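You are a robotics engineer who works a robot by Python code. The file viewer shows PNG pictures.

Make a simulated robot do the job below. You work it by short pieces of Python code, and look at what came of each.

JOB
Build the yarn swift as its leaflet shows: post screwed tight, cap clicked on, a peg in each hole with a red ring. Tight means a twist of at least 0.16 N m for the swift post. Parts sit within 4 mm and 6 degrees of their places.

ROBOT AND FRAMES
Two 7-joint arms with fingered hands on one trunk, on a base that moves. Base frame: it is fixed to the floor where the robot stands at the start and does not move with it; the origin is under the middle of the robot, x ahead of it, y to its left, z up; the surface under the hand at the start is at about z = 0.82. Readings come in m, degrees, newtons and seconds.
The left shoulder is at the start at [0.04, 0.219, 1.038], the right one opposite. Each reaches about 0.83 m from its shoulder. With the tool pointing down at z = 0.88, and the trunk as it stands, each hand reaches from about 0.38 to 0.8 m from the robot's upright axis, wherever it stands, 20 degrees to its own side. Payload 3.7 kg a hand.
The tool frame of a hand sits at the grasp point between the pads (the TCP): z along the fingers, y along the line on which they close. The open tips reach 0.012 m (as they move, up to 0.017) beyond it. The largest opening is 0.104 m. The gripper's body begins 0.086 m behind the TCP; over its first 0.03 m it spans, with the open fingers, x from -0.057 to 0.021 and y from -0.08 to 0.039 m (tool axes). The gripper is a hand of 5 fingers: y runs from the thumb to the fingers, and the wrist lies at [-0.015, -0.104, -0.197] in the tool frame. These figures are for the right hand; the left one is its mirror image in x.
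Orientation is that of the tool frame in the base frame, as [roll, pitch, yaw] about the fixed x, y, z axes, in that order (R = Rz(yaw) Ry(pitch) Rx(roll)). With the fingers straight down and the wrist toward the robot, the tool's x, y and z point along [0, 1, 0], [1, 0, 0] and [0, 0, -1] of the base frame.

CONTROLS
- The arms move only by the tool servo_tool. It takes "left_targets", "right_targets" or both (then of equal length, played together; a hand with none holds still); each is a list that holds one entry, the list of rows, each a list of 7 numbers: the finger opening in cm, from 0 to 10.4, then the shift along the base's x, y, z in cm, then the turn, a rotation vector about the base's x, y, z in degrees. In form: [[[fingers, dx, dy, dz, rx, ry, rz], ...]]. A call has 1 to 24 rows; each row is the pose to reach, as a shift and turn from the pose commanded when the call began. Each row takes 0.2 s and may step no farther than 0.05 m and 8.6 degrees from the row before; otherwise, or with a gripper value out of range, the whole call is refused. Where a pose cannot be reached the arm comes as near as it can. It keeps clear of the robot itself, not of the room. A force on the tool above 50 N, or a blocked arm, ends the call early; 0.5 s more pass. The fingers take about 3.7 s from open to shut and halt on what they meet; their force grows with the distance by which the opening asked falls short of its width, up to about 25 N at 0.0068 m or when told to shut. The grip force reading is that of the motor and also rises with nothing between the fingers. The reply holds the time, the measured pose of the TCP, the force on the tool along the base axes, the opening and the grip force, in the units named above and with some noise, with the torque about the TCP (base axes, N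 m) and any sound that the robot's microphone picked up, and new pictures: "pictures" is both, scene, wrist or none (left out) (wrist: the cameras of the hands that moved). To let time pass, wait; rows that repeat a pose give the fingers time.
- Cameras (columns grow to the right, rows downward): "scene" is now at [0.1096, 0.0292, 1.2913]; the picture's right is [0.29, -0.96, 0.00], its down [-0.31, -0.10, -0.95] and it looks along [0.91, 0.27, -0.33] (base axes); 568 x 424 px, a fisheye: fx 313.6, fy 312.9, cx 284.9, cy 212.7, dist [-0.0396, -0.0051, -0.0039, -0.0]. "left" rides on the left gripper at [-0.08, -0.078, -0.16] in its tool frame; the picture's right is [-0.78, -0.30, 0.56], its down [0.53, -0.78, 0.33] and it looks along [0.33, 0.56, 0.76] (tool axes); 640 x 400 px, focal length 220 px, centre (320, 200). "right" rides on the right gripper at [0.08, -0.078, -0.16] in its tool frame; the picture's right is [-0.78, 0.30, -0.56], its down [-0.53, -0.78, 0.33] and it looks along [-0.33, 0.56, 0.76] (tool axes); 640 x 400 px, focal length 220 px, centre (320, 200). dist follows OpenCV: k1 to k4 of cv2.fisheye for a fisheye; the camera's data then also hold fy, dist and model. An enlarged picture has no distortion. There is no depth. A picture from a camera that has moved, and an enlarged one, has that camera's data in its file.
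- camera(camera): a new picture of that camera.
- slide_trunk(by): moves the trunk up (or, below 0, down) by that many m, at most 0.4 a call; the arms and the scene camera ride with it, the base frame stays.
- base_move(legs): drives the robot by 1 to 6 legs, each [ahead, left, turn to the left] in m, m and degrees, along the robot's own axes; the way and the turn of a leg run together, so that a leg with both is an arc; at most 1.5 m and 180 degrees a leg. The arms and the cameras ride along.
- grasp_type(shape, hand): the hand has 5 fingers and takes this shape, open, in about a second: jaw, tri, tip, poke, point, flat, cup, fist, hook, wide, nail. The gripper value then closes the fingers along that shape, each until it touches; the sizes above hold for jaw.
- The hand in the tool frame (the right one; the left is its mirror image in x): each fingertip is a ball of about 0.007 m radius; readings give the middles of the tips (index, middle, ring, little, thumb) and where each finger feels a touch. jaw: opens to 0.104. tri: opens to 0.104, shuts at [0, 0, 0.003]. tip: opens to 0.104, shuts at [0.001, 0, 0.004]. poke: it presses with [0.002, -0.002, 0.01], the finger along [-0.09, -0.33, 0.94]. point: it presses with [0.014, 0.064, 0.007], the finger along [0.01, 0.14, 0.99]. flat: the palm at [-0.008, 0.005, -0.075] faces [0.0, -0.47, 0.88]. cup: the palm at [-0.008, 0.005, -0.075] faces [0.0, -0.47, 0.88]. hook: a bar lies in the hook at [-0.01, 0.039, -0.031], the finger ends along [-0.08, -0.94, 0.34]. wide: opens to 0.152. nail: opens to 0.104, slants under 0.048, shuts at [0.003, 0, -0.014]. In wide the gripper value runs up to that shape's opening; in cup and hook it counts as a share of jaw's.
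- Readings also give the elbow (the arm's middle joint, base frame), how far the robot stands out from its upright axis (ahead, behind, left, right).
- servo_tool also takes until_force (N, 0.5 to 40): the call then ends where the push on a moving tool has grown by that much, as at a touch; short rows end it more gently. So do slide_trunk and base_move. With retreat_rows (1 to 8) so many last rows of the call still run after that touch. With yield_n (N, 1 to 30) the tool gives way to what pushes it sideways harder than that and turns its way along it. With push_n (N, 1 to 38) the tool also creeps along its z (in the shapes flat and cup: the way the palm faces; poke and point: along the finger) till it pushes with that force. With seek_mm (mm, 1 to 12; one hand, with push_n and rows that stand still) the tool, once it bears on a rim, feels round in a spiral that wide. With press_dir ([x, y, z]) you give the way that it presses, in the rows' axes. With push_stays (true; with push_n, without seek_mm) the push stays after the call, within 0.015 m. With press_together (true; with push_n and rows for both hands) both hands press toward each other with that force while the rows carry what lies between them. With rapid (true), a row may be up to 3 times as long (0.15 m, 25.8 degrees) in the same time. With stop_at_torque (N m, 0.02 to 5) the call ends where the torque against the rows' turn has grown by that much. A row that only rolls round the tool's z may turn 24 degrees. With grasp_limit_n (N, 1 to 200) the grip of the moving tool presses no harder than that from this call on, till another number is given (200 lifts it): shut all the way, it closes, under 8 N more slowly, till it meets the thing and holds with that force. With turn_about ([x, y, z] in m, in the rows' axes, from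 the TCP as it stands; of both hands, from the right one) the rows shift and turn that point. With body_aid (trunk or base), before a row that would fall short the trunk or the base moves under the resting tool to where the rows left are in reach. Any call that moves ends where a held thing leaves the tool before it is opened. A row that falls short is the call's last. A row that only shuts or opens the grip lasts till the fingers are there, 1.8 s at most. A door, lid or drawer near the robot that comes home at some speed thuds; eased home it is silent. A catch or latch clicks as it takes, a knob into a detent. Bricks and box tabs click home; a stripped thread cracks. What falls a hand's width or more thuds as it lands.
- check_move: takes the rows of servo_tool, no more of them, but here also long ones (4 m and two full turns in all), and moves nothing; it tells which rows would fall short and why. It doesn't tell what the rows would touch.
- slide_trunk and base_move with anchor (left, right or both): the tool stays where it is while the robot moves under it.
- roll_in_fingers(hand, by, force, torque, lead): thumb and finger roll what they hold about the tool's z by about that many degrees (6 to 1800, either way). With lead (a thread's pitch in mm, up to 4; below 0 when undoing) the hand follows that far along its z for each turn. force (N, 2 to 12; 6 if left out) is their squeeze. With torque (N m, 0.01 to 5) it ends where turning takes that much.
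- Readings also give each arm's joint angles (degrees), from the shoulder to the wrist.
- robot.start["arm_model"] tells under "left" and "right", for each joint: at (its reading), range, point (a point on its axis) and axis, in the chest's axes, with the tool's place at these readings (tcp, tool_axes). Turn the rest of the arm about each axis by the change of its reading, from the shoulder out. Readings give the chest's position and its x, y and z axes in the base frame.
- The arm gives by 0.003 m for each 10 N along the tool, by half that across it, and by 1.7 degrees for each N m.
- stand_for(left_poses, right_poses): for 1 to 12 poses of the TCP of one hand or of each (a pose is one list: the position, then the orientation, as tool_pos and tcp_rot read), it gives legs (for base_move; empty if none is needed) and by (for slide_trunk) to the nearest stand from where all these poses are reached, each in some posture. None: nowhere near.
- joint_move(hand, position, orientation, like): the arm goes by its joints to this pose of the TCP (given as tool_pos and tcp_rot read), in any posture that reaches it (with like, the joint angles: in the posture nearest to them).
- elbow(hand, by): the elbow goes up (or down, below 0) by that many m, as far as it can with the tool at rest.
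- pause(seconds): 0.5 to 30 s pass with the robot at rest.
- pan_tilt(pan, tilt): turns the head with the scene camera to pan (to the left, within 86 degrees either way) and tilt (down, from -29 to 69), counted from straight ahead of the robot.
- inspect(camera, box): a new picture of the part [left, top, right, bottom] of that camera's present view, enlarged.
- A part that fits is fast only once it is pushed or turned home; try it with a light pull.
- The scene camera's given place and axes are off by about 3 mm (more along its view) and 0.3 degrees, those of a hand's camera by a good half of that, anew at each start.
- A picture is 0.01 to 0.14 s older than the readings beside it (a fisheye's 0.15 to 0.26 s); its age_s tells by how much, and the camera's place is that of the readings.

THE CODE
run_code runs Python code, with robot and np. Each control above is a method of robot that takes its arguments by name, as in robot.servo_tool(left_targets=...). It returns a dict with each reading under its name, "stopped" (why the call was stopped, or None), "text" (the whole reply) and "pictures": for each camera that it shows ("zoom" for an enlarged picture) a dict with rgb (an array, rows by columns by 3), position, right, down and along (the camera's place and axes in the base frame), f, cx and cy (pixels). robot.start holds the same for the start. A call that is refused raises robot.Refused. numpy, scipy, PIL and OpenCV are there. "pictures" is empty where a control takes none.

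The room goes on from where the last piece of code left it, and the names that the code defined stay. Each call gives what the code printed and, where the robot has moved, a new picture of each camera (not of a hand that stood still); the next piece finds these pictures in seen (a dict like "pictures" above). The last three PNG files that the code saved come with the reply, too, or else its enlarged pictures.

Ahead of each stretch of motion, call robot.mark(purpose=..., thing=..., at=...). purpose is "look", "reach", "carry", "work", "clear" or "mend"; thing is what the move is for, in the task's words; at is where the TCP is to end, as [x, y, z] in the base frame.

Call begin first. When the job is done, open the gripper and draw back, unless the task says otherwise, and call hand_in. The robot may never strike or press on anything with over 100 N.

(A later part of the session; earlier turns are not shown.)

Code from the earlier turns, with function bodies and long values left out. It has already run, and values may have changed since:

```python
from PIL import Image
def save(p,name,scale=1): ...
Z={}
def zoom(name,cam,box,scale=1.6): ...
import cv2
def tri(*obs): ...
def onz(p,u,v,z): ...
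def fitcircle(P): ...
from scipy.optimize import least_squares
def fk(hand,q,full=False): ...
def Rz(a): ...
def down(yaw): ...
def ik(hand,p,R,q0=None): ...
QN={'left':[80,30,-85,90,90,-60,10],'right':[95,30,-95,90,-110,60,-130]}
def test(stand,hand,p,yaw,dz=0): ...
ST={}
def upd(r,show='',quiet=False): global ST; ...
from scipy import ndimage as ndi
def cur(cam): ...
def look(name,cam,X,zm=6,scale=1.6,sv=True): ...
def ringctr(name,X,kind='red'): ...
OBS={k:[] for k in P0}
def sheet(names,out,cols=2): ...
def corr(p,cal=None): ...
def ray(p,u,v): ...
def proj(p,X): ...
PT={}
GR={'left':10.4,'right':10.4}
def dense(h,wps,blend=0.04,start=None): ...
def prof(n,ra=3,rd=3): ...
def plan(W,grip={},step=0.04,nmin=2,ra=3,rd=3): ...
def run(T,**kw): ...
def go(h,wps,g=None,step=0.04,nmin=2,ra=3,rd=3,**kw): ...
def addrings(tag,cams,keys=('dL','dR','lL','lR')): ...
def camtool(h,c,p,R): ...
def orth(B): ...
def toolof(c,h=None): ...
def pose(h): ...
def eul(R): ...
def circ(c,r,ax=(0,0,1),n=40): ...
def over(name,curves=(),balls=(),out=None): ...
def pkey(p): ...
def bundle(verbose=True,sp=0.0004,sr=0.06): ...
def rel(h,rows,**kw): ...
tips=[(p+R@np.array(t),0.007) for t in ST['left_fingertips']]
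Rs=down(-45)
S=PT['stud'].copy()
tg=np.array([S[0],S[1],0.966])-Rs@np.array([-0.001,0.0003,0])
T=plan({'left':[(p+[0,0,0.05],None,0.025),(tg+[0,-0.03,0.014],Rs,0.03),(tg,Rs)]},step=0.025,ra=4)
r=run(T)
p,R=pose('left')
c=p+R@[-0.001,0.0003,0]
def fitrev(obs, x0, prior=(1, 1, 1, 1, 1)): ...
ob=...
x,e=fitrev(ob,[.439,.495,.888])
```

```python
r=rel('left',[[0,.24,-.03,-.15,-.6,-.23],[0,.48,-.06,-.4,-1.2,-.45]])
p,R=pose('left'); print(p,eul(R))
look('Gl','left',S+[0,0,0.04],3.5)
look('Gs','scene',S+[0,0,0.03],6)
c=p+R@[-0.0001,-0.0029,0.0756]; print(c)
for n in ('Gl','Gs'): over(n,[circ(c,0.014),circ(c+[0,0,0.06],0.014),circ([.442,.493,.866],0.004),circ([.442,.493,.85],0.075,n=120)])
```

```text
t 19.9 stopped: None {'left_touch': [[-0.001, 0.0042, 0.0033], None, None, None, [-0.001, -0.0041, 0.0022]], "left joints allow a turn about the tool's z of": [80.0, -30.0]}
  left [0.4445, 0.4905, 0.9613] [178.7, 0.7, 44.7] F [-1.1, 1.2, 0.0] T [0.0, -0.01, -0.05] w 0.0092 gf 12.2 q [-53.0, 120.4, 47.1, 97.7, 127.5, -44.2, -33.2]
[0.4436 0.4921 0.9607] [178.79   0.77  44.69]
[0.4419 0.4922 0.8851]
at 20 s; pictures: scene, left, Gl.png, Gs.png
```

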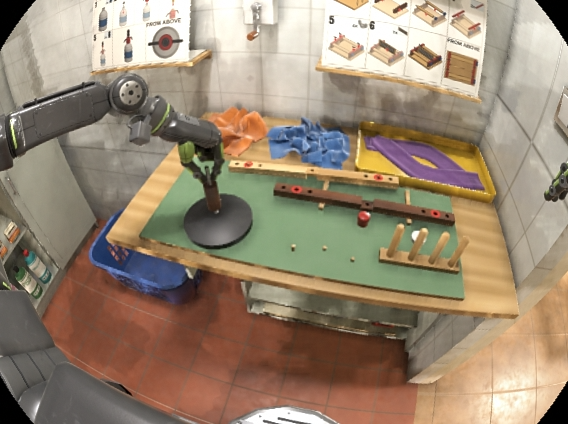

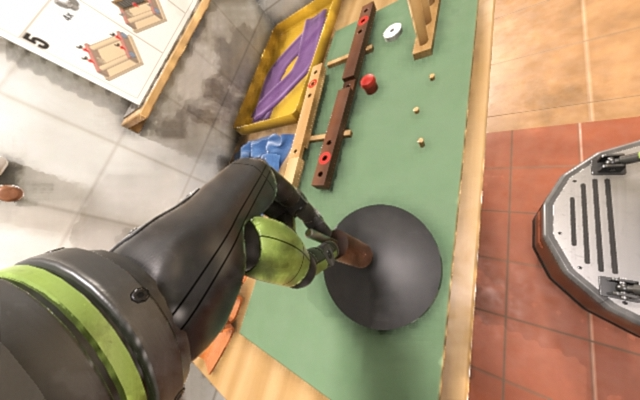

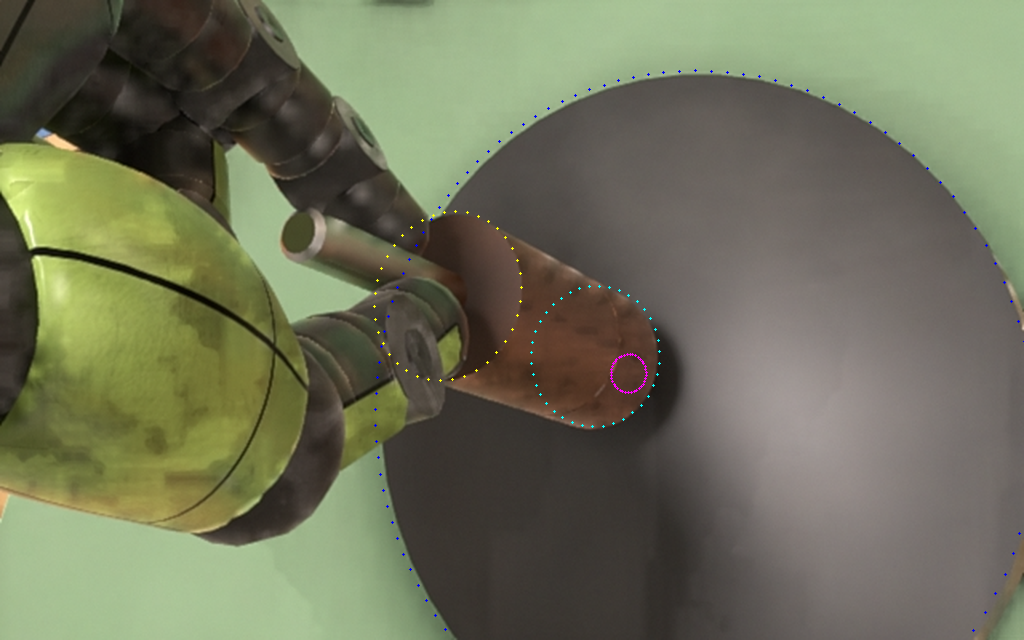

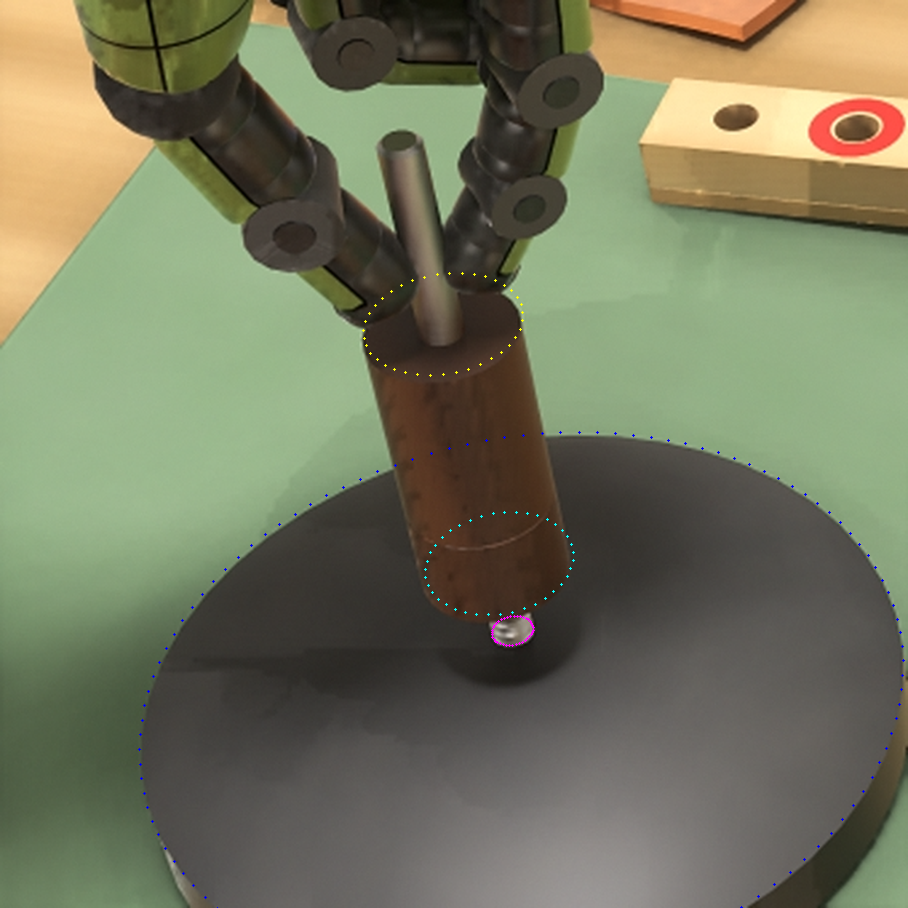

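```python
def hough(name,c0,parts,rng=0.003,zs=(0,),ax=(0,0,1),rs=(0,)):
    # parts: (height, radius, arc) ; arc=(from,to) in degrees, 0 = toward the camera
    p=Z[name]; q=corr(p); im=ndi.gaussian_filter(p['rgb'].astype(float),(0.9,0.9,0)); gy,gx=np.gradient(im,axis=(0,1))
    B=np.array([q['right'],q['down'],q['along']])
    def pj(X):
        d=(X-q['position'])@B.T; return np.stack([q['cx']+q['f']*d[...,0]/d[...,2],q['cy']+q['f']*d[...,1]/d[...,2]],-1)
    c0=np.array(c0,float); ax=np.array(ax,float); ax/=np.linalg.norm(ax); a=q['position']-c0; a-=ax*(a@ax); a/=np.linalg.norm(a); b=np.cross(ax,a)
    best=None
    for dr in rs:
      P=[];Tg=[]
      for h,r,arc in parts:
        for t in np.radians(np.linspace(*arc,max(12,int((arc[1]-arc[0])/5)))):
            P.append(ax*h+(r+dr)*(a*np.cos(t)+b*np.sin(t))); Tg.append(-a*np.sin(t)+b*np.cos(t))
      P=np.array(P);Tg=np.array(Tg); t2=pj(c0+P+Tg*1e-4)-pj(c0+P); t2/=np.linalg.norm(t2,axis=1)[:,None]; n=np.c_[t2[:,1],-t2[:,0]]
      for dz in zs:
        c=c0+[0,0,dz]
        for R_,st in ((rng,0.0002),(0.0003,0.00005)):
            g=np.arange(-R_,R_+1e-9,st); O=np.array([[x,y,0] for x in g for y in g])+c
            uv=pj(O[:,None]+P[None]).astype(np.float32)
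            sx=cv2.remap(gx.astype(np.float32),uv[...,0],uv[...,1],cv2.INTER_LINEAR); sy=cv2.remap(gy.astype(np.float32),uv[...,0],uv[...,1],cv2.INTER_LINEAR)
            sc=np.sqrt(np.linalg.norm(sx*n[None,:,0:1]+sy*n[None,:,1:2],axis=2)).mean(1); c=O[sc.argmax()]
        if best is None or sc.max()>best[1]: best=(c,round(float(sc.max()),3),round(float(dr),5))
    return best
FULL=(-180,175); NEAR=(-90,90)
zz=np.arange(-.004,.0041,.0005)
for n in ('Gl','Gs','Fl','Fs','Bscene','a'): print(n,'disc',hough(n,[.442,.493,.8485],[(0,.075,FULL)],zs=zz),hough(n,[.442,.493,.8485],[(0,.075,FULL)]))
for n in ('Gl','Gs'): print(n,'post',hough(n,c,[(0,.014,NEAR),(0.06,.014,(-110,110))],zs=zz),hough(n,c,[(0,.014,NEAR)]),hough(n,c+[0,0,.102],[(0,.003,FULL)]))
for n in ('Gs','Fs','Bscene','Cstud'): print(n,'stud foot',hough(n,[.442,.493,.866],[(0,.004,NEAR)]))
```

```text
Gl disc (array([0.4415, 0.4931, 0.8485]), 3.208, 0.0) (array([0.4415, 0.4931, 0.8485]), 3.208, 0.0)
Gs disc (array([0.4417, 0.4927, 0.8495]), 3.568, 0.0) (array([0.4425, 0.4933, 0.8485]), 3.516, 0.0)
Fl disc (array([0.4422, 0.4936, 0.848 ]), 3.422, 0.0) (array([0.4421, 0.4937, 0.8485]), 3.404, 0.0)
Fs disc (array([0.4419, 0.4928, 0.85  ]), 3.591, 0.0) (array([0.4431, 0.4937, 0.8485]), 3.411, 0.0)
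Bscene disc (array([0.4419, 0.4929, 0.8485]), 4.142, 0.0) (array([0.4419, 0.4929, 0.8485]), 4.142, 0.0)
a disc (array([0.4415, 0.4924, 0.8495]), 5.911, 0.0) (array([0.4422, 0.4934, 0.8485]), 5.838, 0.0)
Gl post (array([0.4428, 0.4925, 0.8836]), 3.257, 0.0) (array([0.4424, 0.4927, 0.8851]), 4.106, 0.0) (array([0.4414, 0.4921, 0.9871]), 6.288, 0.0)
Gs post (array([0.4403, 0.4918, 0.8846]), 3.78, 0.0) (array([0.4398, 0.4918, 0.8851]), 3.214, 0.0) (array([0.4403, 0.4914, 0.9871]), 5.898, 0.0)
Gs stud foot (array([0.4416, 0.4928, 0.866 ]), 7.321, 0.0)
Fs stud foot (array([0.4422, 0.4931, 0.866 ]), 7.841, 0.0)
Bscene stud foot (array([0.4415, 0.4922, 0.866 ]), 7.82, 0.0)
Cstud stud foot (array([0.4415, 0.4925, 0.866 ]), 7.9, 0.0)
at 20 s; pictures: none, as the robot has not moved
```

```python
r=rel('left',[[0,-.02,.02,-.2*(i+1)] for i in range(9)],until_force=3)
p,R=pose('left'); print(p,eul(R))
look('Hl','left',S+[0,0,0.04],3.5)
look('Hs','scene',S+[0,0,0.03],6)
```

```text
t 22.2 stopped: stopped in row 9 (left hand): the force on the tool changed by as much as was asked; the commanded pose now lies on the row's line, as far along as the tool got {'left_touch': [[-0.0009, 0.0026, 0.0036], None, None, None, [-0.0007, -0.0048, 0.0019]], "left joints allow a turn about the tool's z of": [70.0, -30.0], 'stopped in row 9 (left hand)': "the force on the tool changed by as much as was asked; the commanded pose now lies on the row's line, as far along as the tool got"}
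  left [0.4434, 0.4929, 0.9466] [178.7, 0.7, 44.7] F [0.0, 0.7, 0.5] T [0.02, 0.03, -0.02] w 0.0093 gf 11.9 q [-54.7, 120.4, 46.7, 97.8, 127.1, -42.4, -33.9]
[0.4446 0.4924 0.9472] [178.7    0.64  44.81]
at 22 s; pictures: scene, left, Hl.png, Hs.png
```

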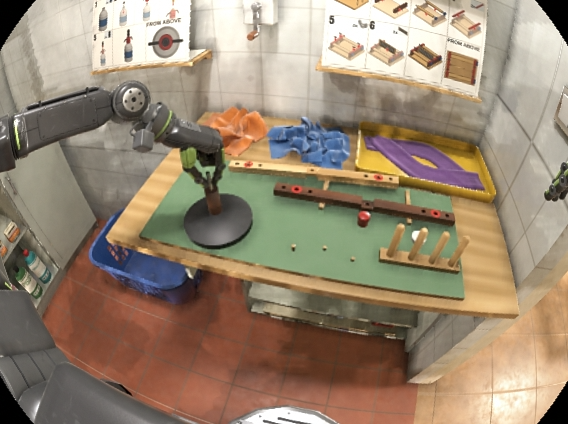

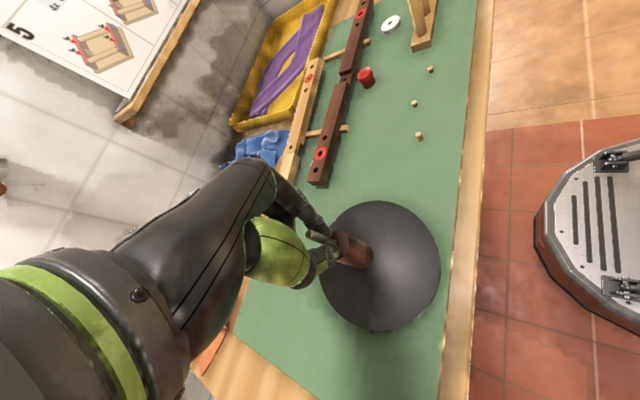

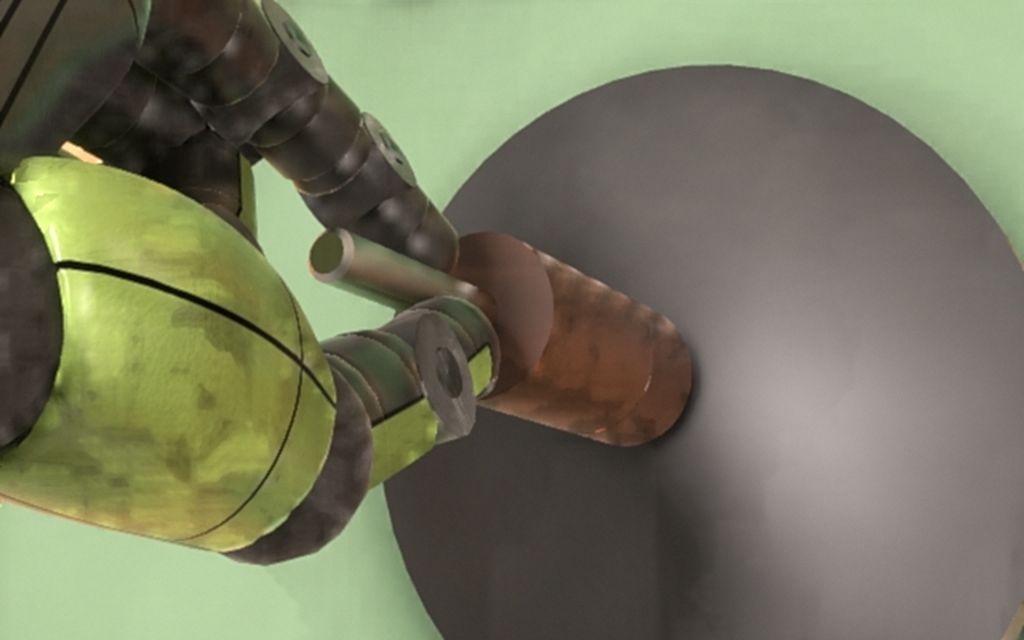

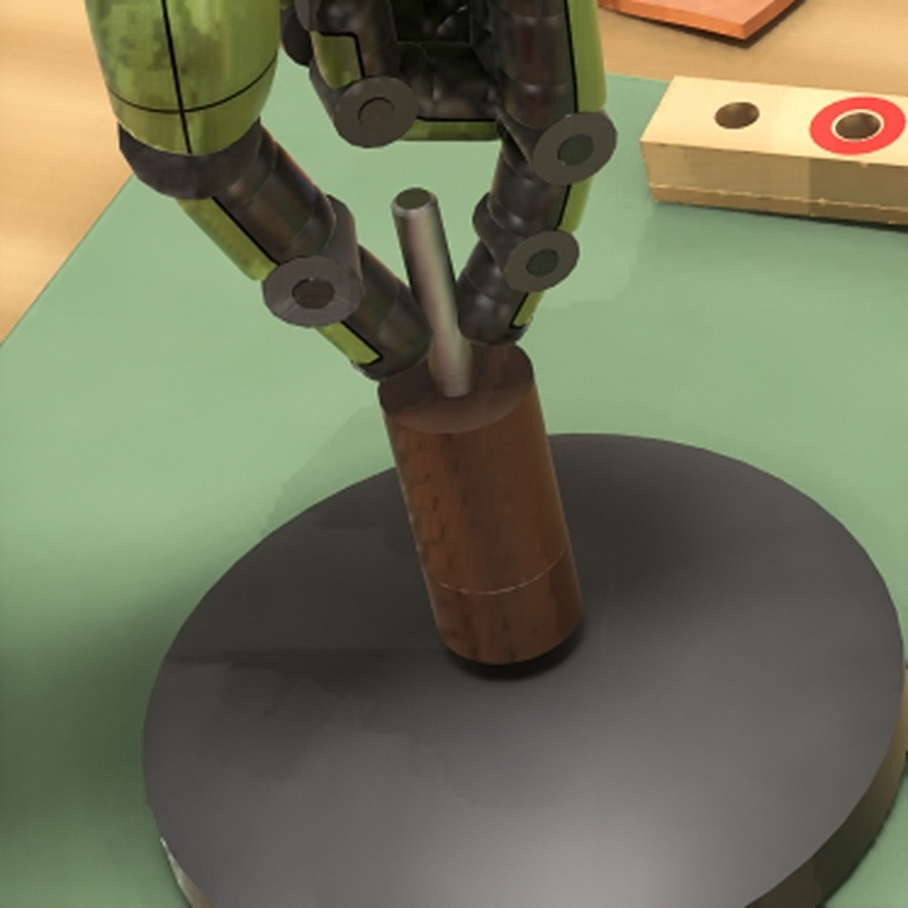

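```python
def postz(n):
    zz=np.arange(-.006,.0061,.0002)
    return hough(n,[.4418,.4929,.868],[(0,.014,NEAR),(0.06,.014,(-110,110))],rng=0.0002,zs=zz)
print(postz('Hs'))
robot.mark(purpose='work',thing='swift post',at=[0.443,0.492,0.943])
r=upd(robot.roll_in_fingers(hand='left',by=540,force=7,lead=1.5),'l'); print(r['text'][:400])
p,R=pose('left'); print(p,eul(R))
look('Il','left',S+[0,0,0.04],3.5)
look('Is','scene',S+[0,0,0.03],6); print(postz('Is'))
```

```text
(array([0.4423, 0.4931, 0.8708]), 3.906, 0.0)
t 85.7 stopped: None {'left_mean force': [-2.37, 0.14, 0.13], 'right_mean force': [-0.17, 0.27, 0.16], 'fingers rolled': 540.0, 'strokes': 14}
  left [0.4412, 0.4919, 0.9456] [177.9, -0.3, -1.8] F [0.4, 1.1, 0.1] T [0.0, 0.02, 0.01] w 0.0093 gf 0.1 q [-66.8, 131.6, 54.7, 73.8, 150.0, -74.5, -90.5]
time_s: 85.7
left_tool_pos: [0.4412, 0.4919, 0.9456]
left_tcp_rot: [177.9, -0.3, -1.8]
left_force: [0.4, 1.1, 0.1]
left_mean force: [-2.37, 0.14, 0.13]
left_torque: [0.0, 0.02, 0.01]
left_grip_width: 0.0093
left_gripper_force: 0.1
left_shape: tip
left_fingertips: [[-0.0008, 0.0103, 0.0042], [0.008, -0.0026, -0.0574], [0.0255, -0.0044, -0.0645], [0.0378, -0.0061, -0.0702], [-0.0016, -0.0117, 0.0032
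[0.442  0.4926 0.9471] [177.91  -0.4   -1.87]
(array([0.4422, 0.493 , 0.8706]), 3.547, 0.0)
at 86 s; pictures: scene, left, Il.png, Is.png
```

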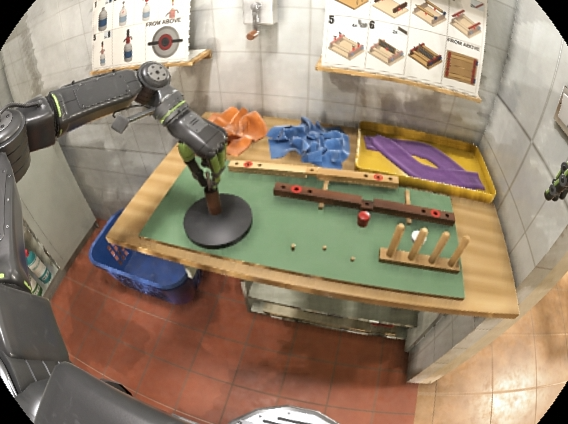

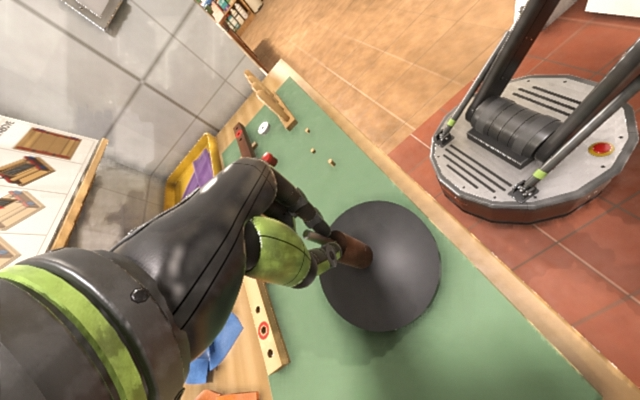

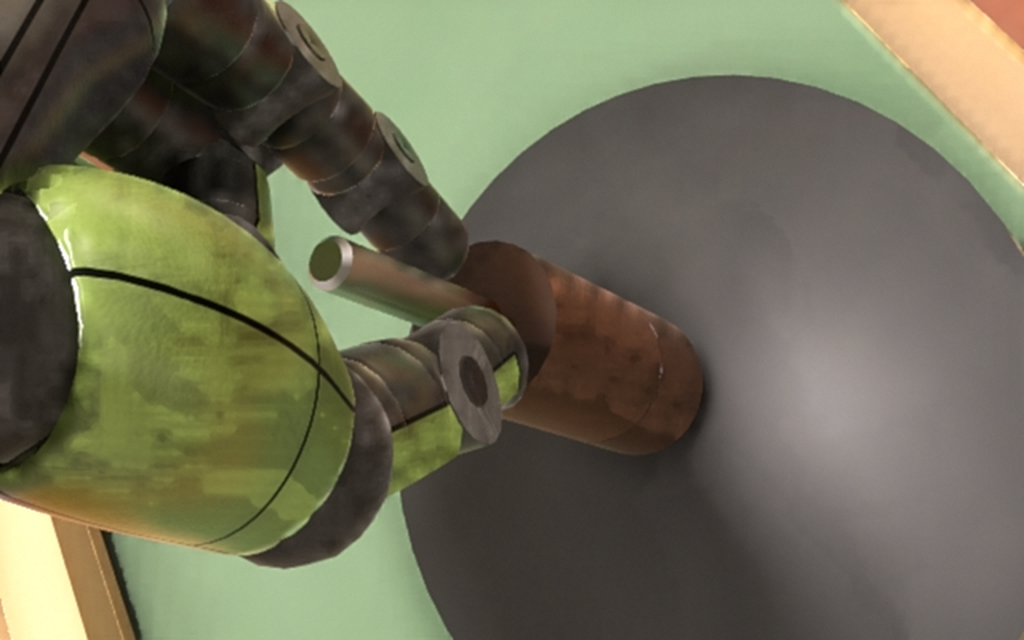

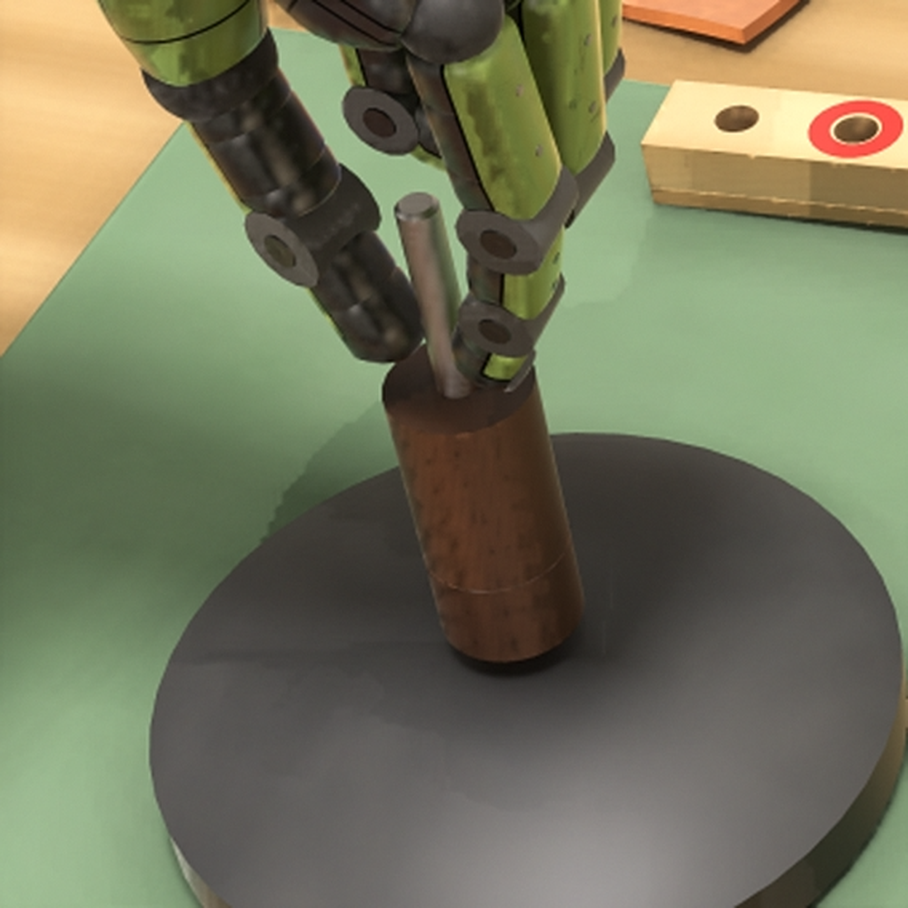

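```python
print(r['text'])
def discpost(n,zd=0.849):
    d=hough(n,[.442,.493,zd],[(0,.075,FULL)],rng=0.006)[0]
    return d,hough(n,[d[0],d[1],.868],[(0,.014,NEAR),(0.06,.014,(-110,110))],rng=0.0002,zs=np.arange(-.006,.0061,.0002))
for n in ('Hs','Hl','Is','Il'): print(n,*discpost(n))
print(tri(('Hs',413,197),('Hl',326,254)),tri(('Is',417,204),('Il',325,261)))
Image.fromarray(np.hstack([Z[n]['rgb'][190:440,210:400] for n in ('Hs','Is')])).resize((1520,1000),Image.LANCZOS).save('cmp.png')
```

```text
time_s: 85.7
left_tool_pos: [0.4412, 0.4919, 0.9456]
left_tcp_rot: [177.9, -0.3, -1.8]
left_force: [0.4, 1.1, 0.1]
left_mean force: [-2.37, 0.14, 0.13]
left_torque: [0.0, 0.02, 0.01]
left_grip_width: 0.0093
left_gripper_force: 0.1
left_shape: tip
left_fingertips: [[-0.0008, 0.0103, 0.0042], [0.008, -0.0026, -0.0574], [0.0255, -0.0044, -0.0645], [0.0378, -0.0061, -0.0702], [-0.0016, -0.0117, 0.0032]]
left_joint angles: [-66.8, 131.6, 54.7, 73.8, 150.0, -74.5, -90.5]
left_elbow: [0.1721, 0.6408, 1.1947]
right_tool_pos: [0.3516, -0.0706, 1.1313]
right_tcp_rot: [179.7, -0.2, 109.6]
right_force: [0.2, -0.7, -0.2]
right_mean force: [-0.17, 0.27, 0.16]
right_torque: [-0.02, 0.0, 0.01]
right_grip_width: 0.1038
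right_gripper_force: 0.0
right_shape: jaw
right_fingertips: [[0.0063, 0.0586, 0.0027], [-0.011, 0.059, 0.0042], [-0.0277, 0.0592, 0.0001], [-0.0434, 0.0576, -0.0191], [-0.0002, -0.0585, 0.0018]]
right_joint angles: [113.9, 77.6, -64.4, 127.3, -79.1, 96.3, -139.4]
right_elbow: [0.1601, -0.3376, 1.1613]
trunk travel left (down, up): [-0.354, 0.117]
robot x, y, heading: [-0.0223, 0.1635, 7.2]
stands out: [0.573, 0.372, 0.52, 0.595]
chest position: [-0.019, 0.1681, 1.1162]
chest axes: [[0.9923, 0.1242, -0.0014], [-0.1242, 0.9923, 0.0001], [0.0014, 0.0001, 1.0]]
head pan, tilt: [14.0, 46.0]
fingers rolled: 540.0
strokes: 14
Hs [0.4427 0.4933 0.849 ] (array([0.4431, 0.4938, 0.8698]), 3.938, 0.0)
Hl [0.4427 0.4931 0.849 ] (array([0.4431, 0.4931, 0.8696]), 3.154, 0.0)
Is [0.4426 0.4932 0.849 ] (array([0.443 , 0.4937, 0.8696]), 3.559, 0.0)
Il [0.443  0.4933 0.849 ] (array([0.443 , 0.4936, 0.8708]), 2.883, 0.0)
(array([0.4426, 0.4933, 0.9726]), array([0.1664, 0.1664])) (array([0.4431, 0.4934, 0.9718]), array([0.3591, 0.3591]))
at 86 s; pictures: cmp.png
```

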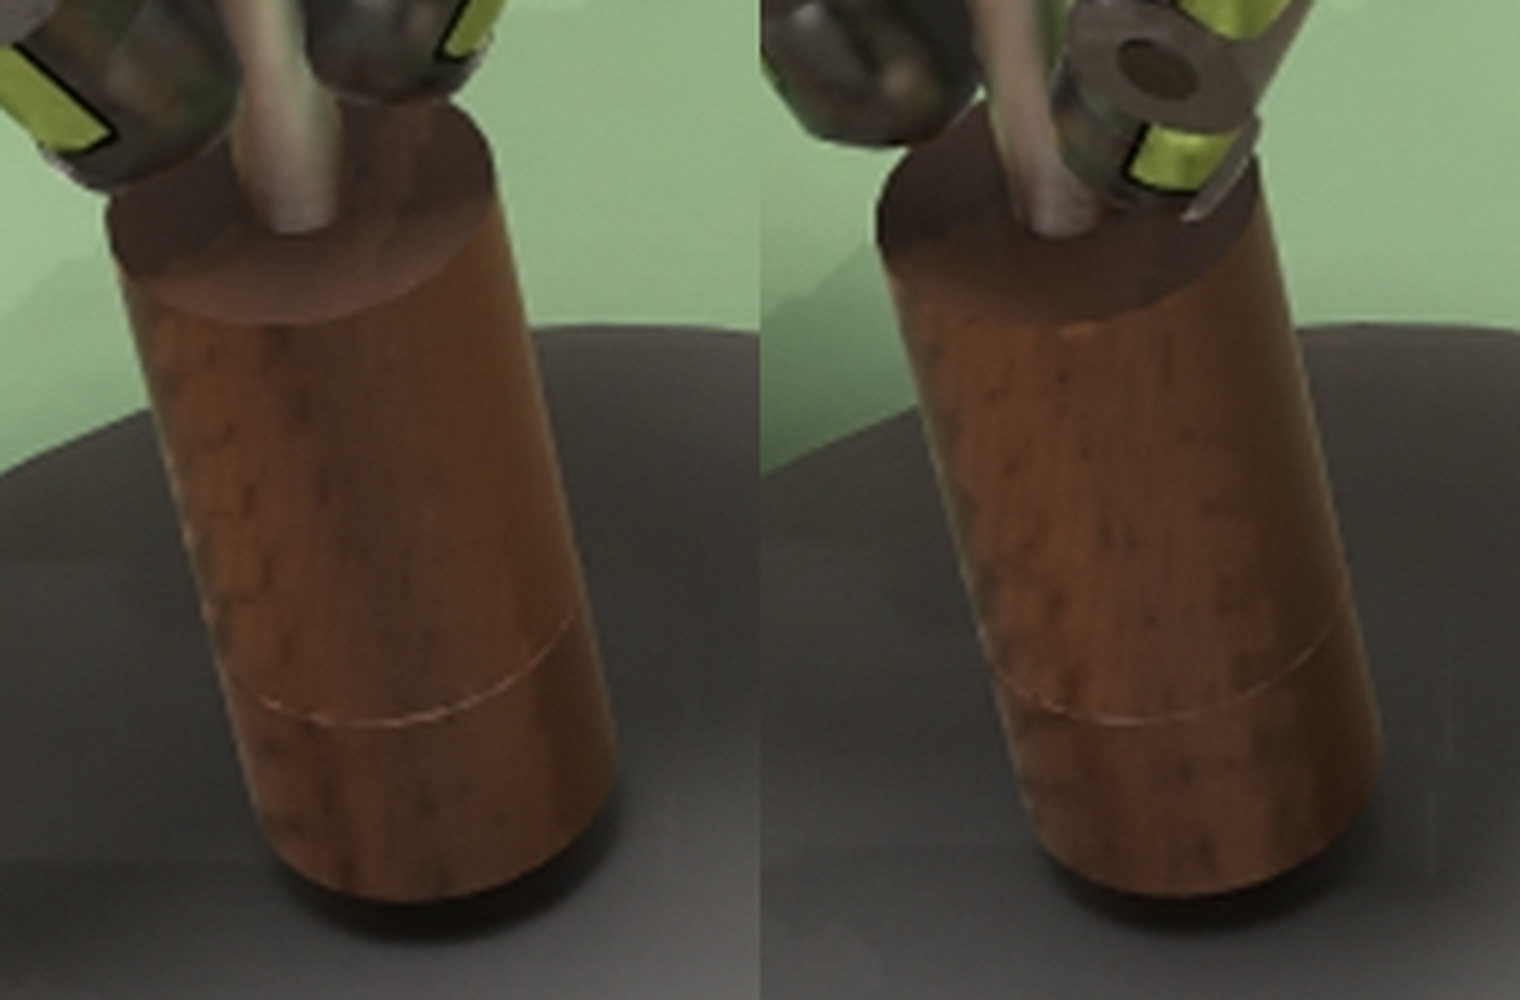

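```python
def ikw(h,p,R,q0=None):
    Cx=np.array(ST['chest axes']).T
    return ik(h,Cx.T@(np.array(p)-ST['chest position']),Cx.T@R,QN[h] if q0 is None else q0)
C=np.array([0.4424,0.4930])
for sgn in (1,-1):
    q=None
    for yaw in range(0,150,20):
        q,e,mg=ikw('left',[*C,0.918],down(sgn*yaw),q); print(sgn*yaw,np.round(q),round(e,1),round(mg))
def unwrap(n,c,r=0.014,zr=(0.862,0.935)):
    q=corr(Z[n]); B=np.array([q['right'],q['down'],q['along']]); az=np.arctan2(*(q['position'][:2]-c)[::-1])
    t=az+np.radians(np.linspace(-80,80,320)); z=np.linspace(zr[1],zr[0],584)
    X=np.stack(np.broadcast_arrays(c[0]+r*np.cos(t)[None],c[1]+r*np.sin(t)[None],z[:,None]),-1); d=(X-q['position'])@B.T
    return cv2.remap(q['rgb'],(q['cx']+q['f']*d[...,0]/d[...,2]).astype(np.float32),(q['cy']+q['f']*d[...,1]/d[...,2]).astype(np.float32),cv2.INTER_CUBIC)
save(np.clip(np.hstack([unwrap(n,np.array([.4428,.4935])) for n in('Hs','Is')])*2.2,0,255).astype(np.uint8),'cmp.png',1.5)
```

```text
0 [ 76.  65. -73. 114.  61. -68.  45.] 0.0 30
20 [ 85.  61. -84. 117.  54. -79.  71.] 0.0 27
40 [ 95.  55. -97. 115.  55. -89.  95.] 0.0 26
60 [ 104.   46. -108.  110.   63.  -95.  116.] 0.0 20
80 [ 109.   38. -116.  102.   75.  -99.  133.] 0.0 16
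100 [ 112.   31. -122.   92.   88. -101.  147.] 0.0 14
120 [ 112.   26. -126.   82.  101. -103.  158.] 0.0 12
140 [ 110.   23. -129.   71.  113. -106.  169.] 0.0 3
0 [ 76.  65. -73. 114.  61. -68.  45.] 0.0 30
-20 [ 70.  66. -66. 109.  75. -62.  15.] 0.0 35
-40 [ 68.  64. -61. 101.  91. -64. -15.] 0.0 43
-60 [ 69.  60. -61.  91. 104. -72. -41.] 0.0 43
-80 [ 75.  55. -68.  80. 113. -82. -64.] 0.0 33
-100 [ 83.  49. -77.  70. 120. -92. -85.] 0.0 23
-120 [  89.   42.  -88.   61.  124. -102. -105.] 0.0 13
-140 [  93.   35.  -97.   54.  125. -109. -124.] 0.0 6
at 86 s; pictures: cmp.png
```

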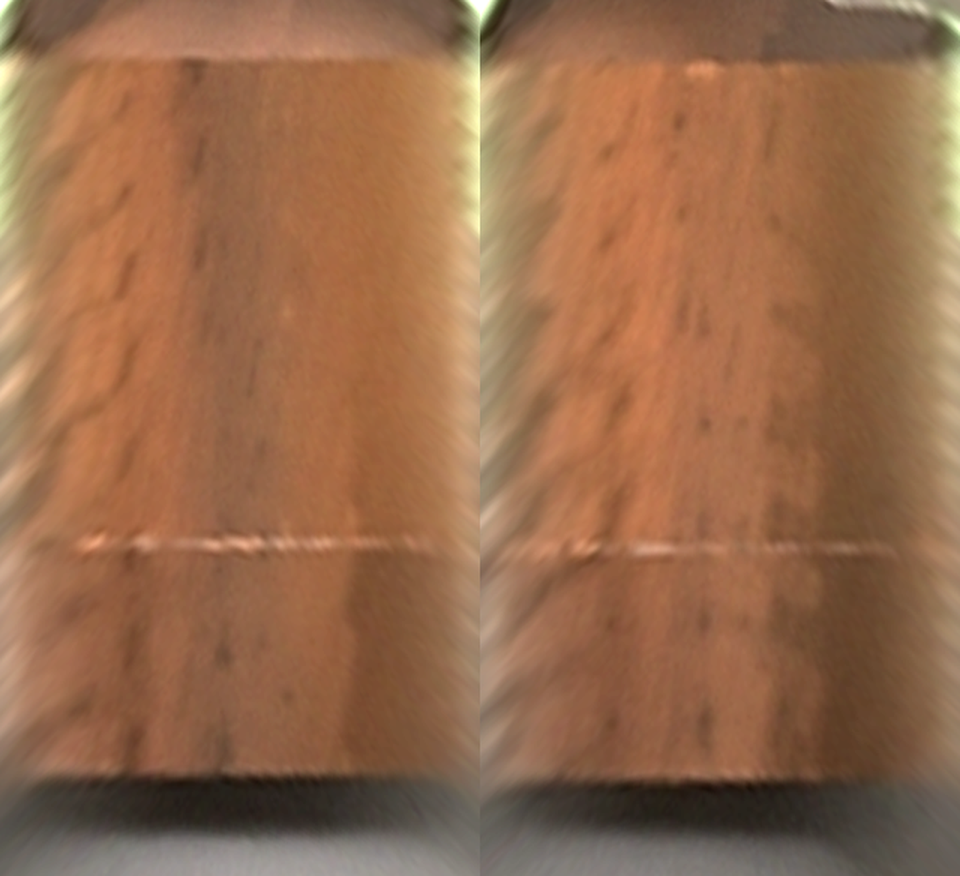

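```python
def fkw(h,q):
    Cx=np.array(ST['chest axes']).T; p,R,P=fk(h,q,True); return Cx@p+ST['chest position'],Cx@R,P@Cx.T+ST['chest position']
qa=ikw('left',[*C,1.04],down(-70),ST['left_joint angles'])[0]; qb=ikw('left',[*C,1.04],down(80),[109,38,-116,102,75,-99,133])[0]
print(qa,qb)
for t in np.linspace(0,1,9):
    p,R,P=fkw('left',qa+(qb-qa)*t); print(p,R[:,2],P[3])
```

```text
[-52.4719 127.3661  54.3091  81.019  144.265  -69.6383 -61.9726] [ 127.7196   35.3865 -120.1918   97.4223   88.763  -102.1186  123.5664]
[0.4424 0.493  1.04  ] [ 0.  0. -1.] [0.1322 0.6499 1.2334]
[0.3739 0.6116 1.0534] [-0.185  -0.0403 -0.9819] [0.0466 0.6779 1.2376]
[0.3101 0.6638 1.0255] [-0.2886 -0.3055 -0.9075] [-0.0146  0.6962  1.1969]
[0.2885 0.6516 0.975 ] [-0.324  -0.585  -0.7436] [-0.0302  0.7051  1.1345]
[0.3092 0.5936 0.9359] [-0.372  -0.7374 -0.564 ] [0.0032 0.7043 1.0818]
[0.3464 0.5185 0.924 ] [-0.4396 -0.7472 -0.4984] [0.0699 0.6928 1.0657]
[0.3803 0.4602 0.9338] [-0.4564 -0.644  -0.614 ] [0.1418 0.6692 1.0988]
[0.412  0.4488 0.9642] [-0.325  -0.4081 -0.8532] [0.1887 0.6327 1.1752]
[0.4424 0.493  1.04  ] [ 0. -0. -1.] [0.1896 0.5838 1.2737]
at 86 s; pictures: none, as the robot has not moved
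```

```python
for ya,pa in ((-70,[*C,1.08]),(-30,[.40,.53,1.08]),(0,[.40,.53,1.07])):
  for yb in (40,80):
    qa=ikw('left',pa,down(ya),[-45,120,48,98,120,-46,0])[0]; qb=ikw('left',[*C,1.04],down(yb),[109,38,-116,102,75,-99,133])[0]
    print(ya,yb,np.round(qa),np.round(qb),np.array([fkw('left',qa+(qb-qa)*t)[0][2] for t in np.linspace(0,1,9)]))
```

```text
-70 40 [-51. 129.  58.  77. 144. -75. -59.] [ 118.   52. -102.  110.   72.  -93.   88.] [1.08   1.092  1.0708 1.0244 0.9785 0.9547 0.9589 0.9874 1.04  ]
-70 80 [-51. 129.  58.  77. 144. -75. -59.] [ 128.   35. -120.   97.   89. -102.  124.] [1.08   1.0892 1.0553 0.9975 0.9514 0.9345 0.9412 0.9686 1.04  ]
-30 40 [-28. 115.  42. 102. 120. -60. -11.] [ 118.   52. -102.  110.   72.  -93.   88.] [1.08   1.0672 1.0381 1.0047 0.9802 0.9713 0.9779 0.9993 1.04  ]
-30 80 [-28. 115.  42. 102. 120. -60. -11.] [ 128.   35. -120.   97.   89. -102.  124.] [1.08   1.0593 1.0189 0.9788 0.9545 0.9472 0.9525 0.976  1.04  ]
0 40 [-22. 117.  36. 113.  97. -59.  35.] [ 118.   52. -102.  110.   72.  -93.   88.] [1.07   1.064  1.0391 1.0081 0.985  0.9767 0.9834 1.0034 1.04  ]
0 80 [-22. 117.  36. 113.  97. -59.  35.] [ 128.   35. -120.   97.   89. -102.  124.] [1.07   1.0539 1.0146 0.9741 0.9493 0.9431 0.9512 0.9776 1.04  ]
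at 86 s; pictures: none, as the robot has not moved
```

```python
p,R=pose('left')
robot.mark(purpose='reach',thing='swift post',at=[float(C[0]),float(C[1]),0.918])
T=plan({'left':[(p+[0,0,0.075],None,0.03),([.35,.57,1.06],down(-5))]},{'left':6.0},step=0.04,ra=5); print(len(T['left_targets'][0]),robot.check_move(**T)['text'])
r=run(T)
qa=np.array(ST['left_joint angles'])
for yb,zb in ((40,1.05),(60,1.05),(80,1.05)):
    qb=ikw('left',[*C,zb],down(yb),[109,38,-116,102,75,-99,133])[0]
    print(np.round(qb)); print(np.array([fkw('left',qa+(qb-qa)*t)[0] for t in np.linspace(0,1,9)]).T)
```

```text
17 every row is in reach
left fingertips at the last pose, as now bent (base frame): [[0.359, 0.567, 1.055], [0.347, 0.577, 1.117], [0.347, 0.594, 1.124], [0.346, 0.606, 1.13], [0.338, 0.568, 1.056]]
t 89.3 stopped: None {"left joints allow a turn about the tool's z of": [170.0, -160.0]}
  left [0.3491, 0.5698, 1.0596] [179.4, 0.1, 85.1] F [0.6, 0.1, -0.7] T [0.03, 0.02, 0.03] w 0.0592 gf 0.1 q [-4.7, 102.0, 25.1, 117.3, 96.9, -66.7, 22.0]
[ 119.   52. -102.  109.   74.  -93.   87.]
[[0.3496 0.3413 0.3444 0.3579 0.3771 0.397  0.4149 0.4303 0.4424]
 [0.5674 0.5887 0.5874 0.5681 0.5383 0.5071 0.4843 0.4779 0.493 ]
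 [1.0591 1.0398 1.0179 1.0002 0.9909 0.9909 0.9996 1.0178 1.05  ]]
[ 126.   44. -112.  104.   80.  -99.  106.]
[[0.3496 0.34   0.3446 0.3604 0.3806 0.3994 0.4157 0.4307 0.4424]
 [0.5674 0.5869 0.5784 0.549  0.5097 0.4736 0.4535 0.4589 0.493 ]
 [1.0591 1.0342 1.0072 0.9868 0.9768 0.9766 0.9853 1.0066 1.05  ]]
[ 129.   35. -120.   97.   90. -103.  122.]
[[0.3496 0.3395 0.3459 0.3637 0.3837 0.4004 0.4149 0.4304 0.4424]
 [0.5674 0.5849 0.569  0.5295 0.481  0.4405 0.4241 0.4419 0.493 ]
 [1.0591 1.0287 0.9971 0.9745 0.9637 0.9623 0.9695 0.9935 1.05  ]]
at 89 s; pictures: scene, left
```

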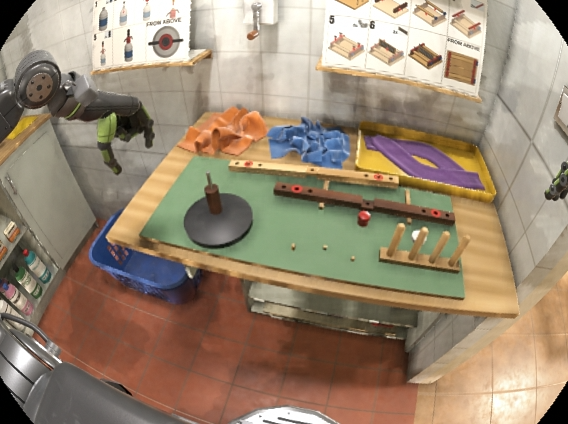

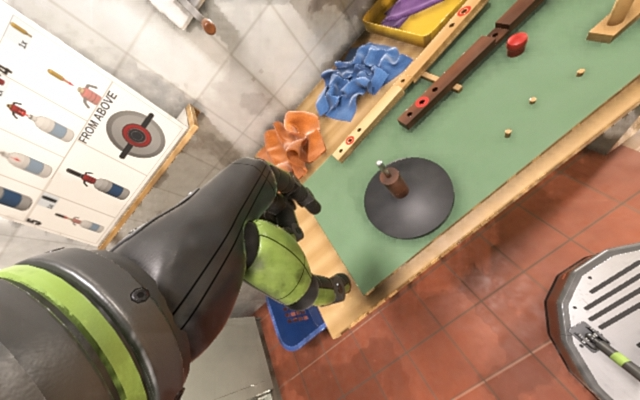

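```python
r=upd(robot.grasp_type(shape='tri',hand='left'),'l'); print(r['left_fingertips']); GR['left']=10.4
pb=[0.40,0.535,1.035]; qb=ikw('left',pb,down(20),[95,65,-80,118,70,-85,70])[0]; print(qb)
print(np.array([fkw('left',qa+(qb-qa)*t)[0] for t in np.linspace(0,1,9)]).T)
r=upd(robot.joint_move(hand='left',position=pb,orientation=[180,0,110],like=[float(a) for a in qb]),'l')
T=plan({'left':[([*C,1.02],down(80),0.03),([*C,0.99],down(85))]},{'left':5.0},step=0.04,ra=2); print(len(T['left_targets'][0])); ck=robot.check_move(**T)['text']; print(ck)
if ck.startswith('every') and ST['left_joint angles'][1]<90:
    r=run(T); print(r['left_fingertips'])
    p,R=pose('left'); print(p,eul(R))
    look('Jl','left',[*C,0.93],3.5); look('Js','scene',[*C,0.93],5)
```

```text
t 90.2 stopped: None {}
  left [0.3493, 0.5697, 1.0594] [179.5, 0.0, 85.0] F [0.0, -0.1, -0.6] T [0.02, -0.01, 0.01] w 0.101 gf 0.0 q [-4.8, 102.2, 25.2, 117.2, 97.1, -66.6, 21.8]
[[-0.0083, 0.0575, 0.0033], [0.0097, 0.0535, 0.0042], [0.0245, -0.0081, -0.0551], [0.0359, -0.0087, -0.0618], [0.001, -0.0599, 0.002]]
[106.5089  70.0895 -85.5486 118.2685  72.285  -86.5292  59.904 ]
[[0.3497 0.3407 0.338  0.3421 0.3517 0.3643 0.3777 0.39   0.4   ]
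 [0.5675 0.588  0.5955 0.5917 0.5799 0.564  0.5484 0.5375 0.535 ]
 [1.059  1.0478 1.0342 1.0215 1.0126 1.009  1.0115 1.0201 1.035 ]]
t 94.4 stopped: None {}
  left [0.4004, 0.5345, 1.0349] [-179.9, 0.1, 109.8] F [-1.0, -0.4, 0.5] T [0.0, 0.01, -0.01] w 0.0989 gf 0.1 q [103.3, 69.6, -81.8, 118.3, 71.7, -87.7, 59.7]
11
every row is in reach
left fingertips at the last pose, as now bent (base frame): [[0.455, 0.551, 0.985], [0.438, 0.552, 0.984], [0.415, 0.488, 1.043], [0.404, 0.488, 1.05], [0.436, 0.434, 0.986]]
t 97.1 stopped: None {"left joints allow a turn about the tool's z of": [270.0, -70.0]}
  left [0.4422, 0.4922, 0.9897] [179.8, 0.0, 175.1] F [-0.4, 0.7, -0.3] T [-0.01, 0.0, -0.01] w 0.0491 gf 0.0 q [113.6, 37.6, -109.3, 98.2, 80.6, -109.1, 131.2]
[[-0.008, 0.0319, 0.0039], [0.0089, 0.0322, 0.0037], [0.0245, -0.0067, -0.0567], [0.0359, -0.0087, -0.0618], [-0.0001, -0.0335, 0.0022]]
[0.4427 0.4929 0.9885] [179.87  -0.11 175.09]
at 97 s; pictures: scene, left, Jl.png, Js.png
```

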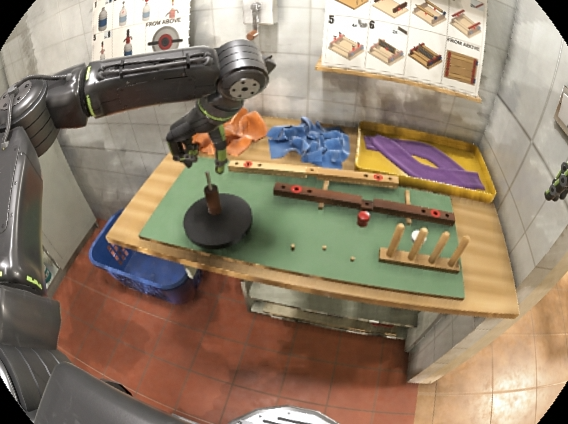

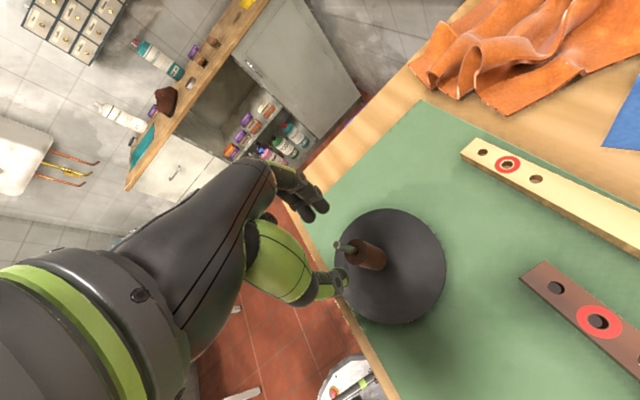

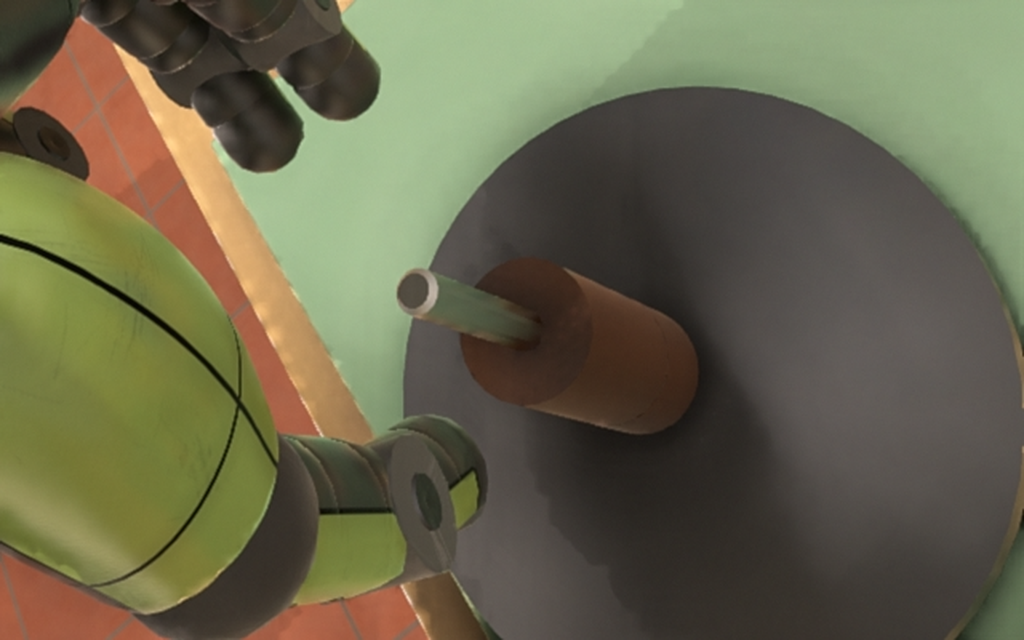

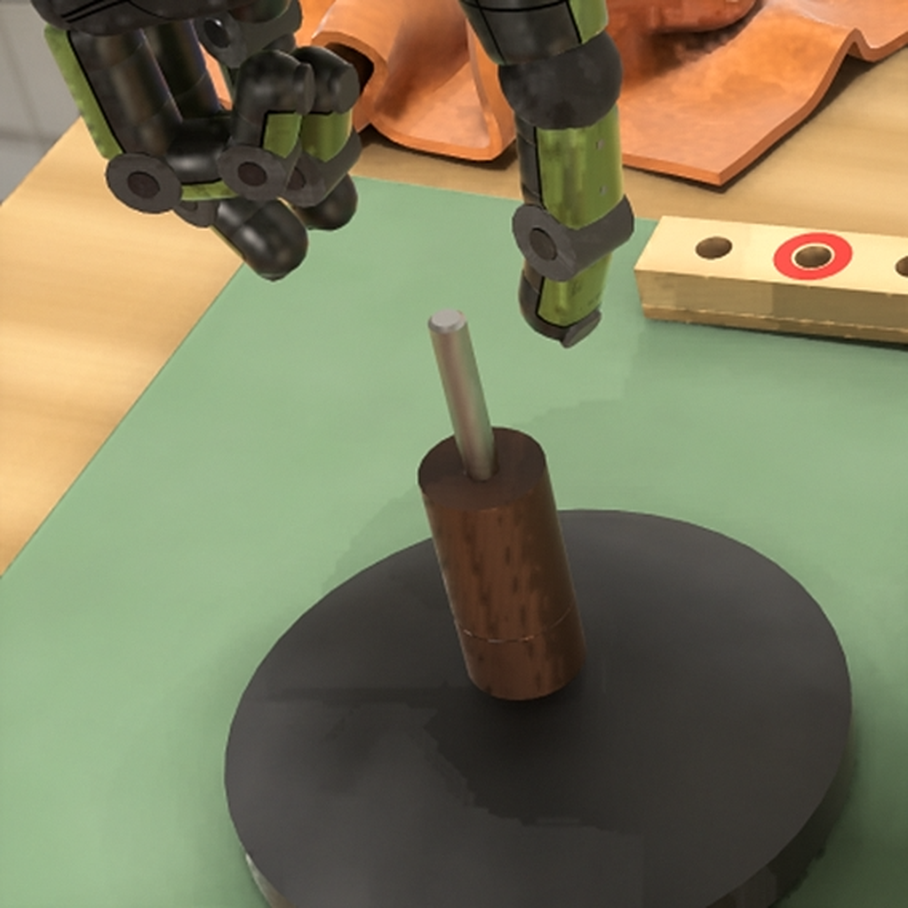

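```python
OBS['axle1']=[('Is',417,204),('Il',325,261),('Jl',413,291),('Js',447,319)]
addrings('J',('left','scene'),('dL','lL')); bundle(False); print(PT['axle1'],PT['stud'])
print(discpost('Jl'),discpost('Js'))
X=onz('Jl',413,291,PT['axle1'][2]); print(X)
C=(X[:2]+PT['axle1'][:2])/2
tg=np.r_[C,0.921]-down(85)@[0.0003,0.0008,0]
r=go('left',[(tg,down(85))],g=4.0,step=0.02)
p,R=pose('left'); print(tg,p,eul(R))
look('Kl','left',[*C,0.93],3.5)
d=hough('Kl',[*C,0.9297],[(0,.014,FULL)])[0]; e=d-(p+R@[0.0003,0.0008,0]); print(d,e)
if np.linalg.norm(e[:2])<0.0025:
    r=rel('left',[[3.4,e[0]*70,e[1]*70,0],[0,e[0]*70,e[1]*70,0]],grasp_limit_n=20); print(r['left_fingertips'])
```

```text
cost 30.81360381640897
scene [2.44 2.38 3.54] [0.088 0.041 0.228] sd [0.89 1.09 1.01]
left [0.2  0.43 0.22] [-0.049  0.138  0.002] sd [0.55 0.5  1.06]
right [ 0.02 -0.47 -0.12] [ 0.073  0.11  -0.01 ] sd [0.86 0.85 1.03]
[0.4435 0.492  0.9708] [0.4426 0.4915 0.8811]
(array([0.4445, 0.4906, 0.849 ]), (array([0.4444, 0.4911, 0.871 ]), 3.066, 0.0)) (array([0.4428, 0.4916, 0.849 ]), (array([0.4432, 0.4921, 0.8694]), 3.734, 0.0))
[0.4438 0.4915 0.9708]
t 98.8 stopped: None {"left joints allow a turn about the tool's z of": [280.0, -70.0]}
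  left [0.4421, 0.4889, 0.9208] [179.8, 0.0, 175.0] F [-0.6, -0.5, 0.3] T [0.0, 0.03, -0.04] w 0.0398 gf 0.0 q [108.6, 36.4, -115.0, 99.6, 77.5, -101.9, 136.8]
[0.4439 0.4909 0.921 ] [0.4437 0.4901 0.9216] [179.8   -0.12 174.97]
[0.444  0.4918 0.9297] [0.0005 0.0009 0.0081]
t 100.2 stopped: None {'left_touch': [[-0.0066, 0.0141, 0.0033], [0.0066, 0.0143, 0.0035], None, None, [-0.0008, -0.0121, 0.0018]], "left joints allow a turn about the tool's z of": [280.0, -70.0]}
  left [0.4424, 0.4894, 0.9212] [179.8, -0.1, 174.9] F [0.6, -2.5, 0.5] T [0.03, 0.03, -0.01] w 0.0239 gf 19.7 q [108.6, 36.6, -115.0, 99.5, 77.4, -101.8, 136.5]
[[-0.0088, 0.0181, 0.0024], [0.0092, 0.0182, 0.0039], [0.0247, -0.0062, -0.0621], [0.0354, -0.0064, -0.0669], [-0.0001, -0.0161, 0.0018]]
at 100 s; pictures: scene, left, Kl.png
```

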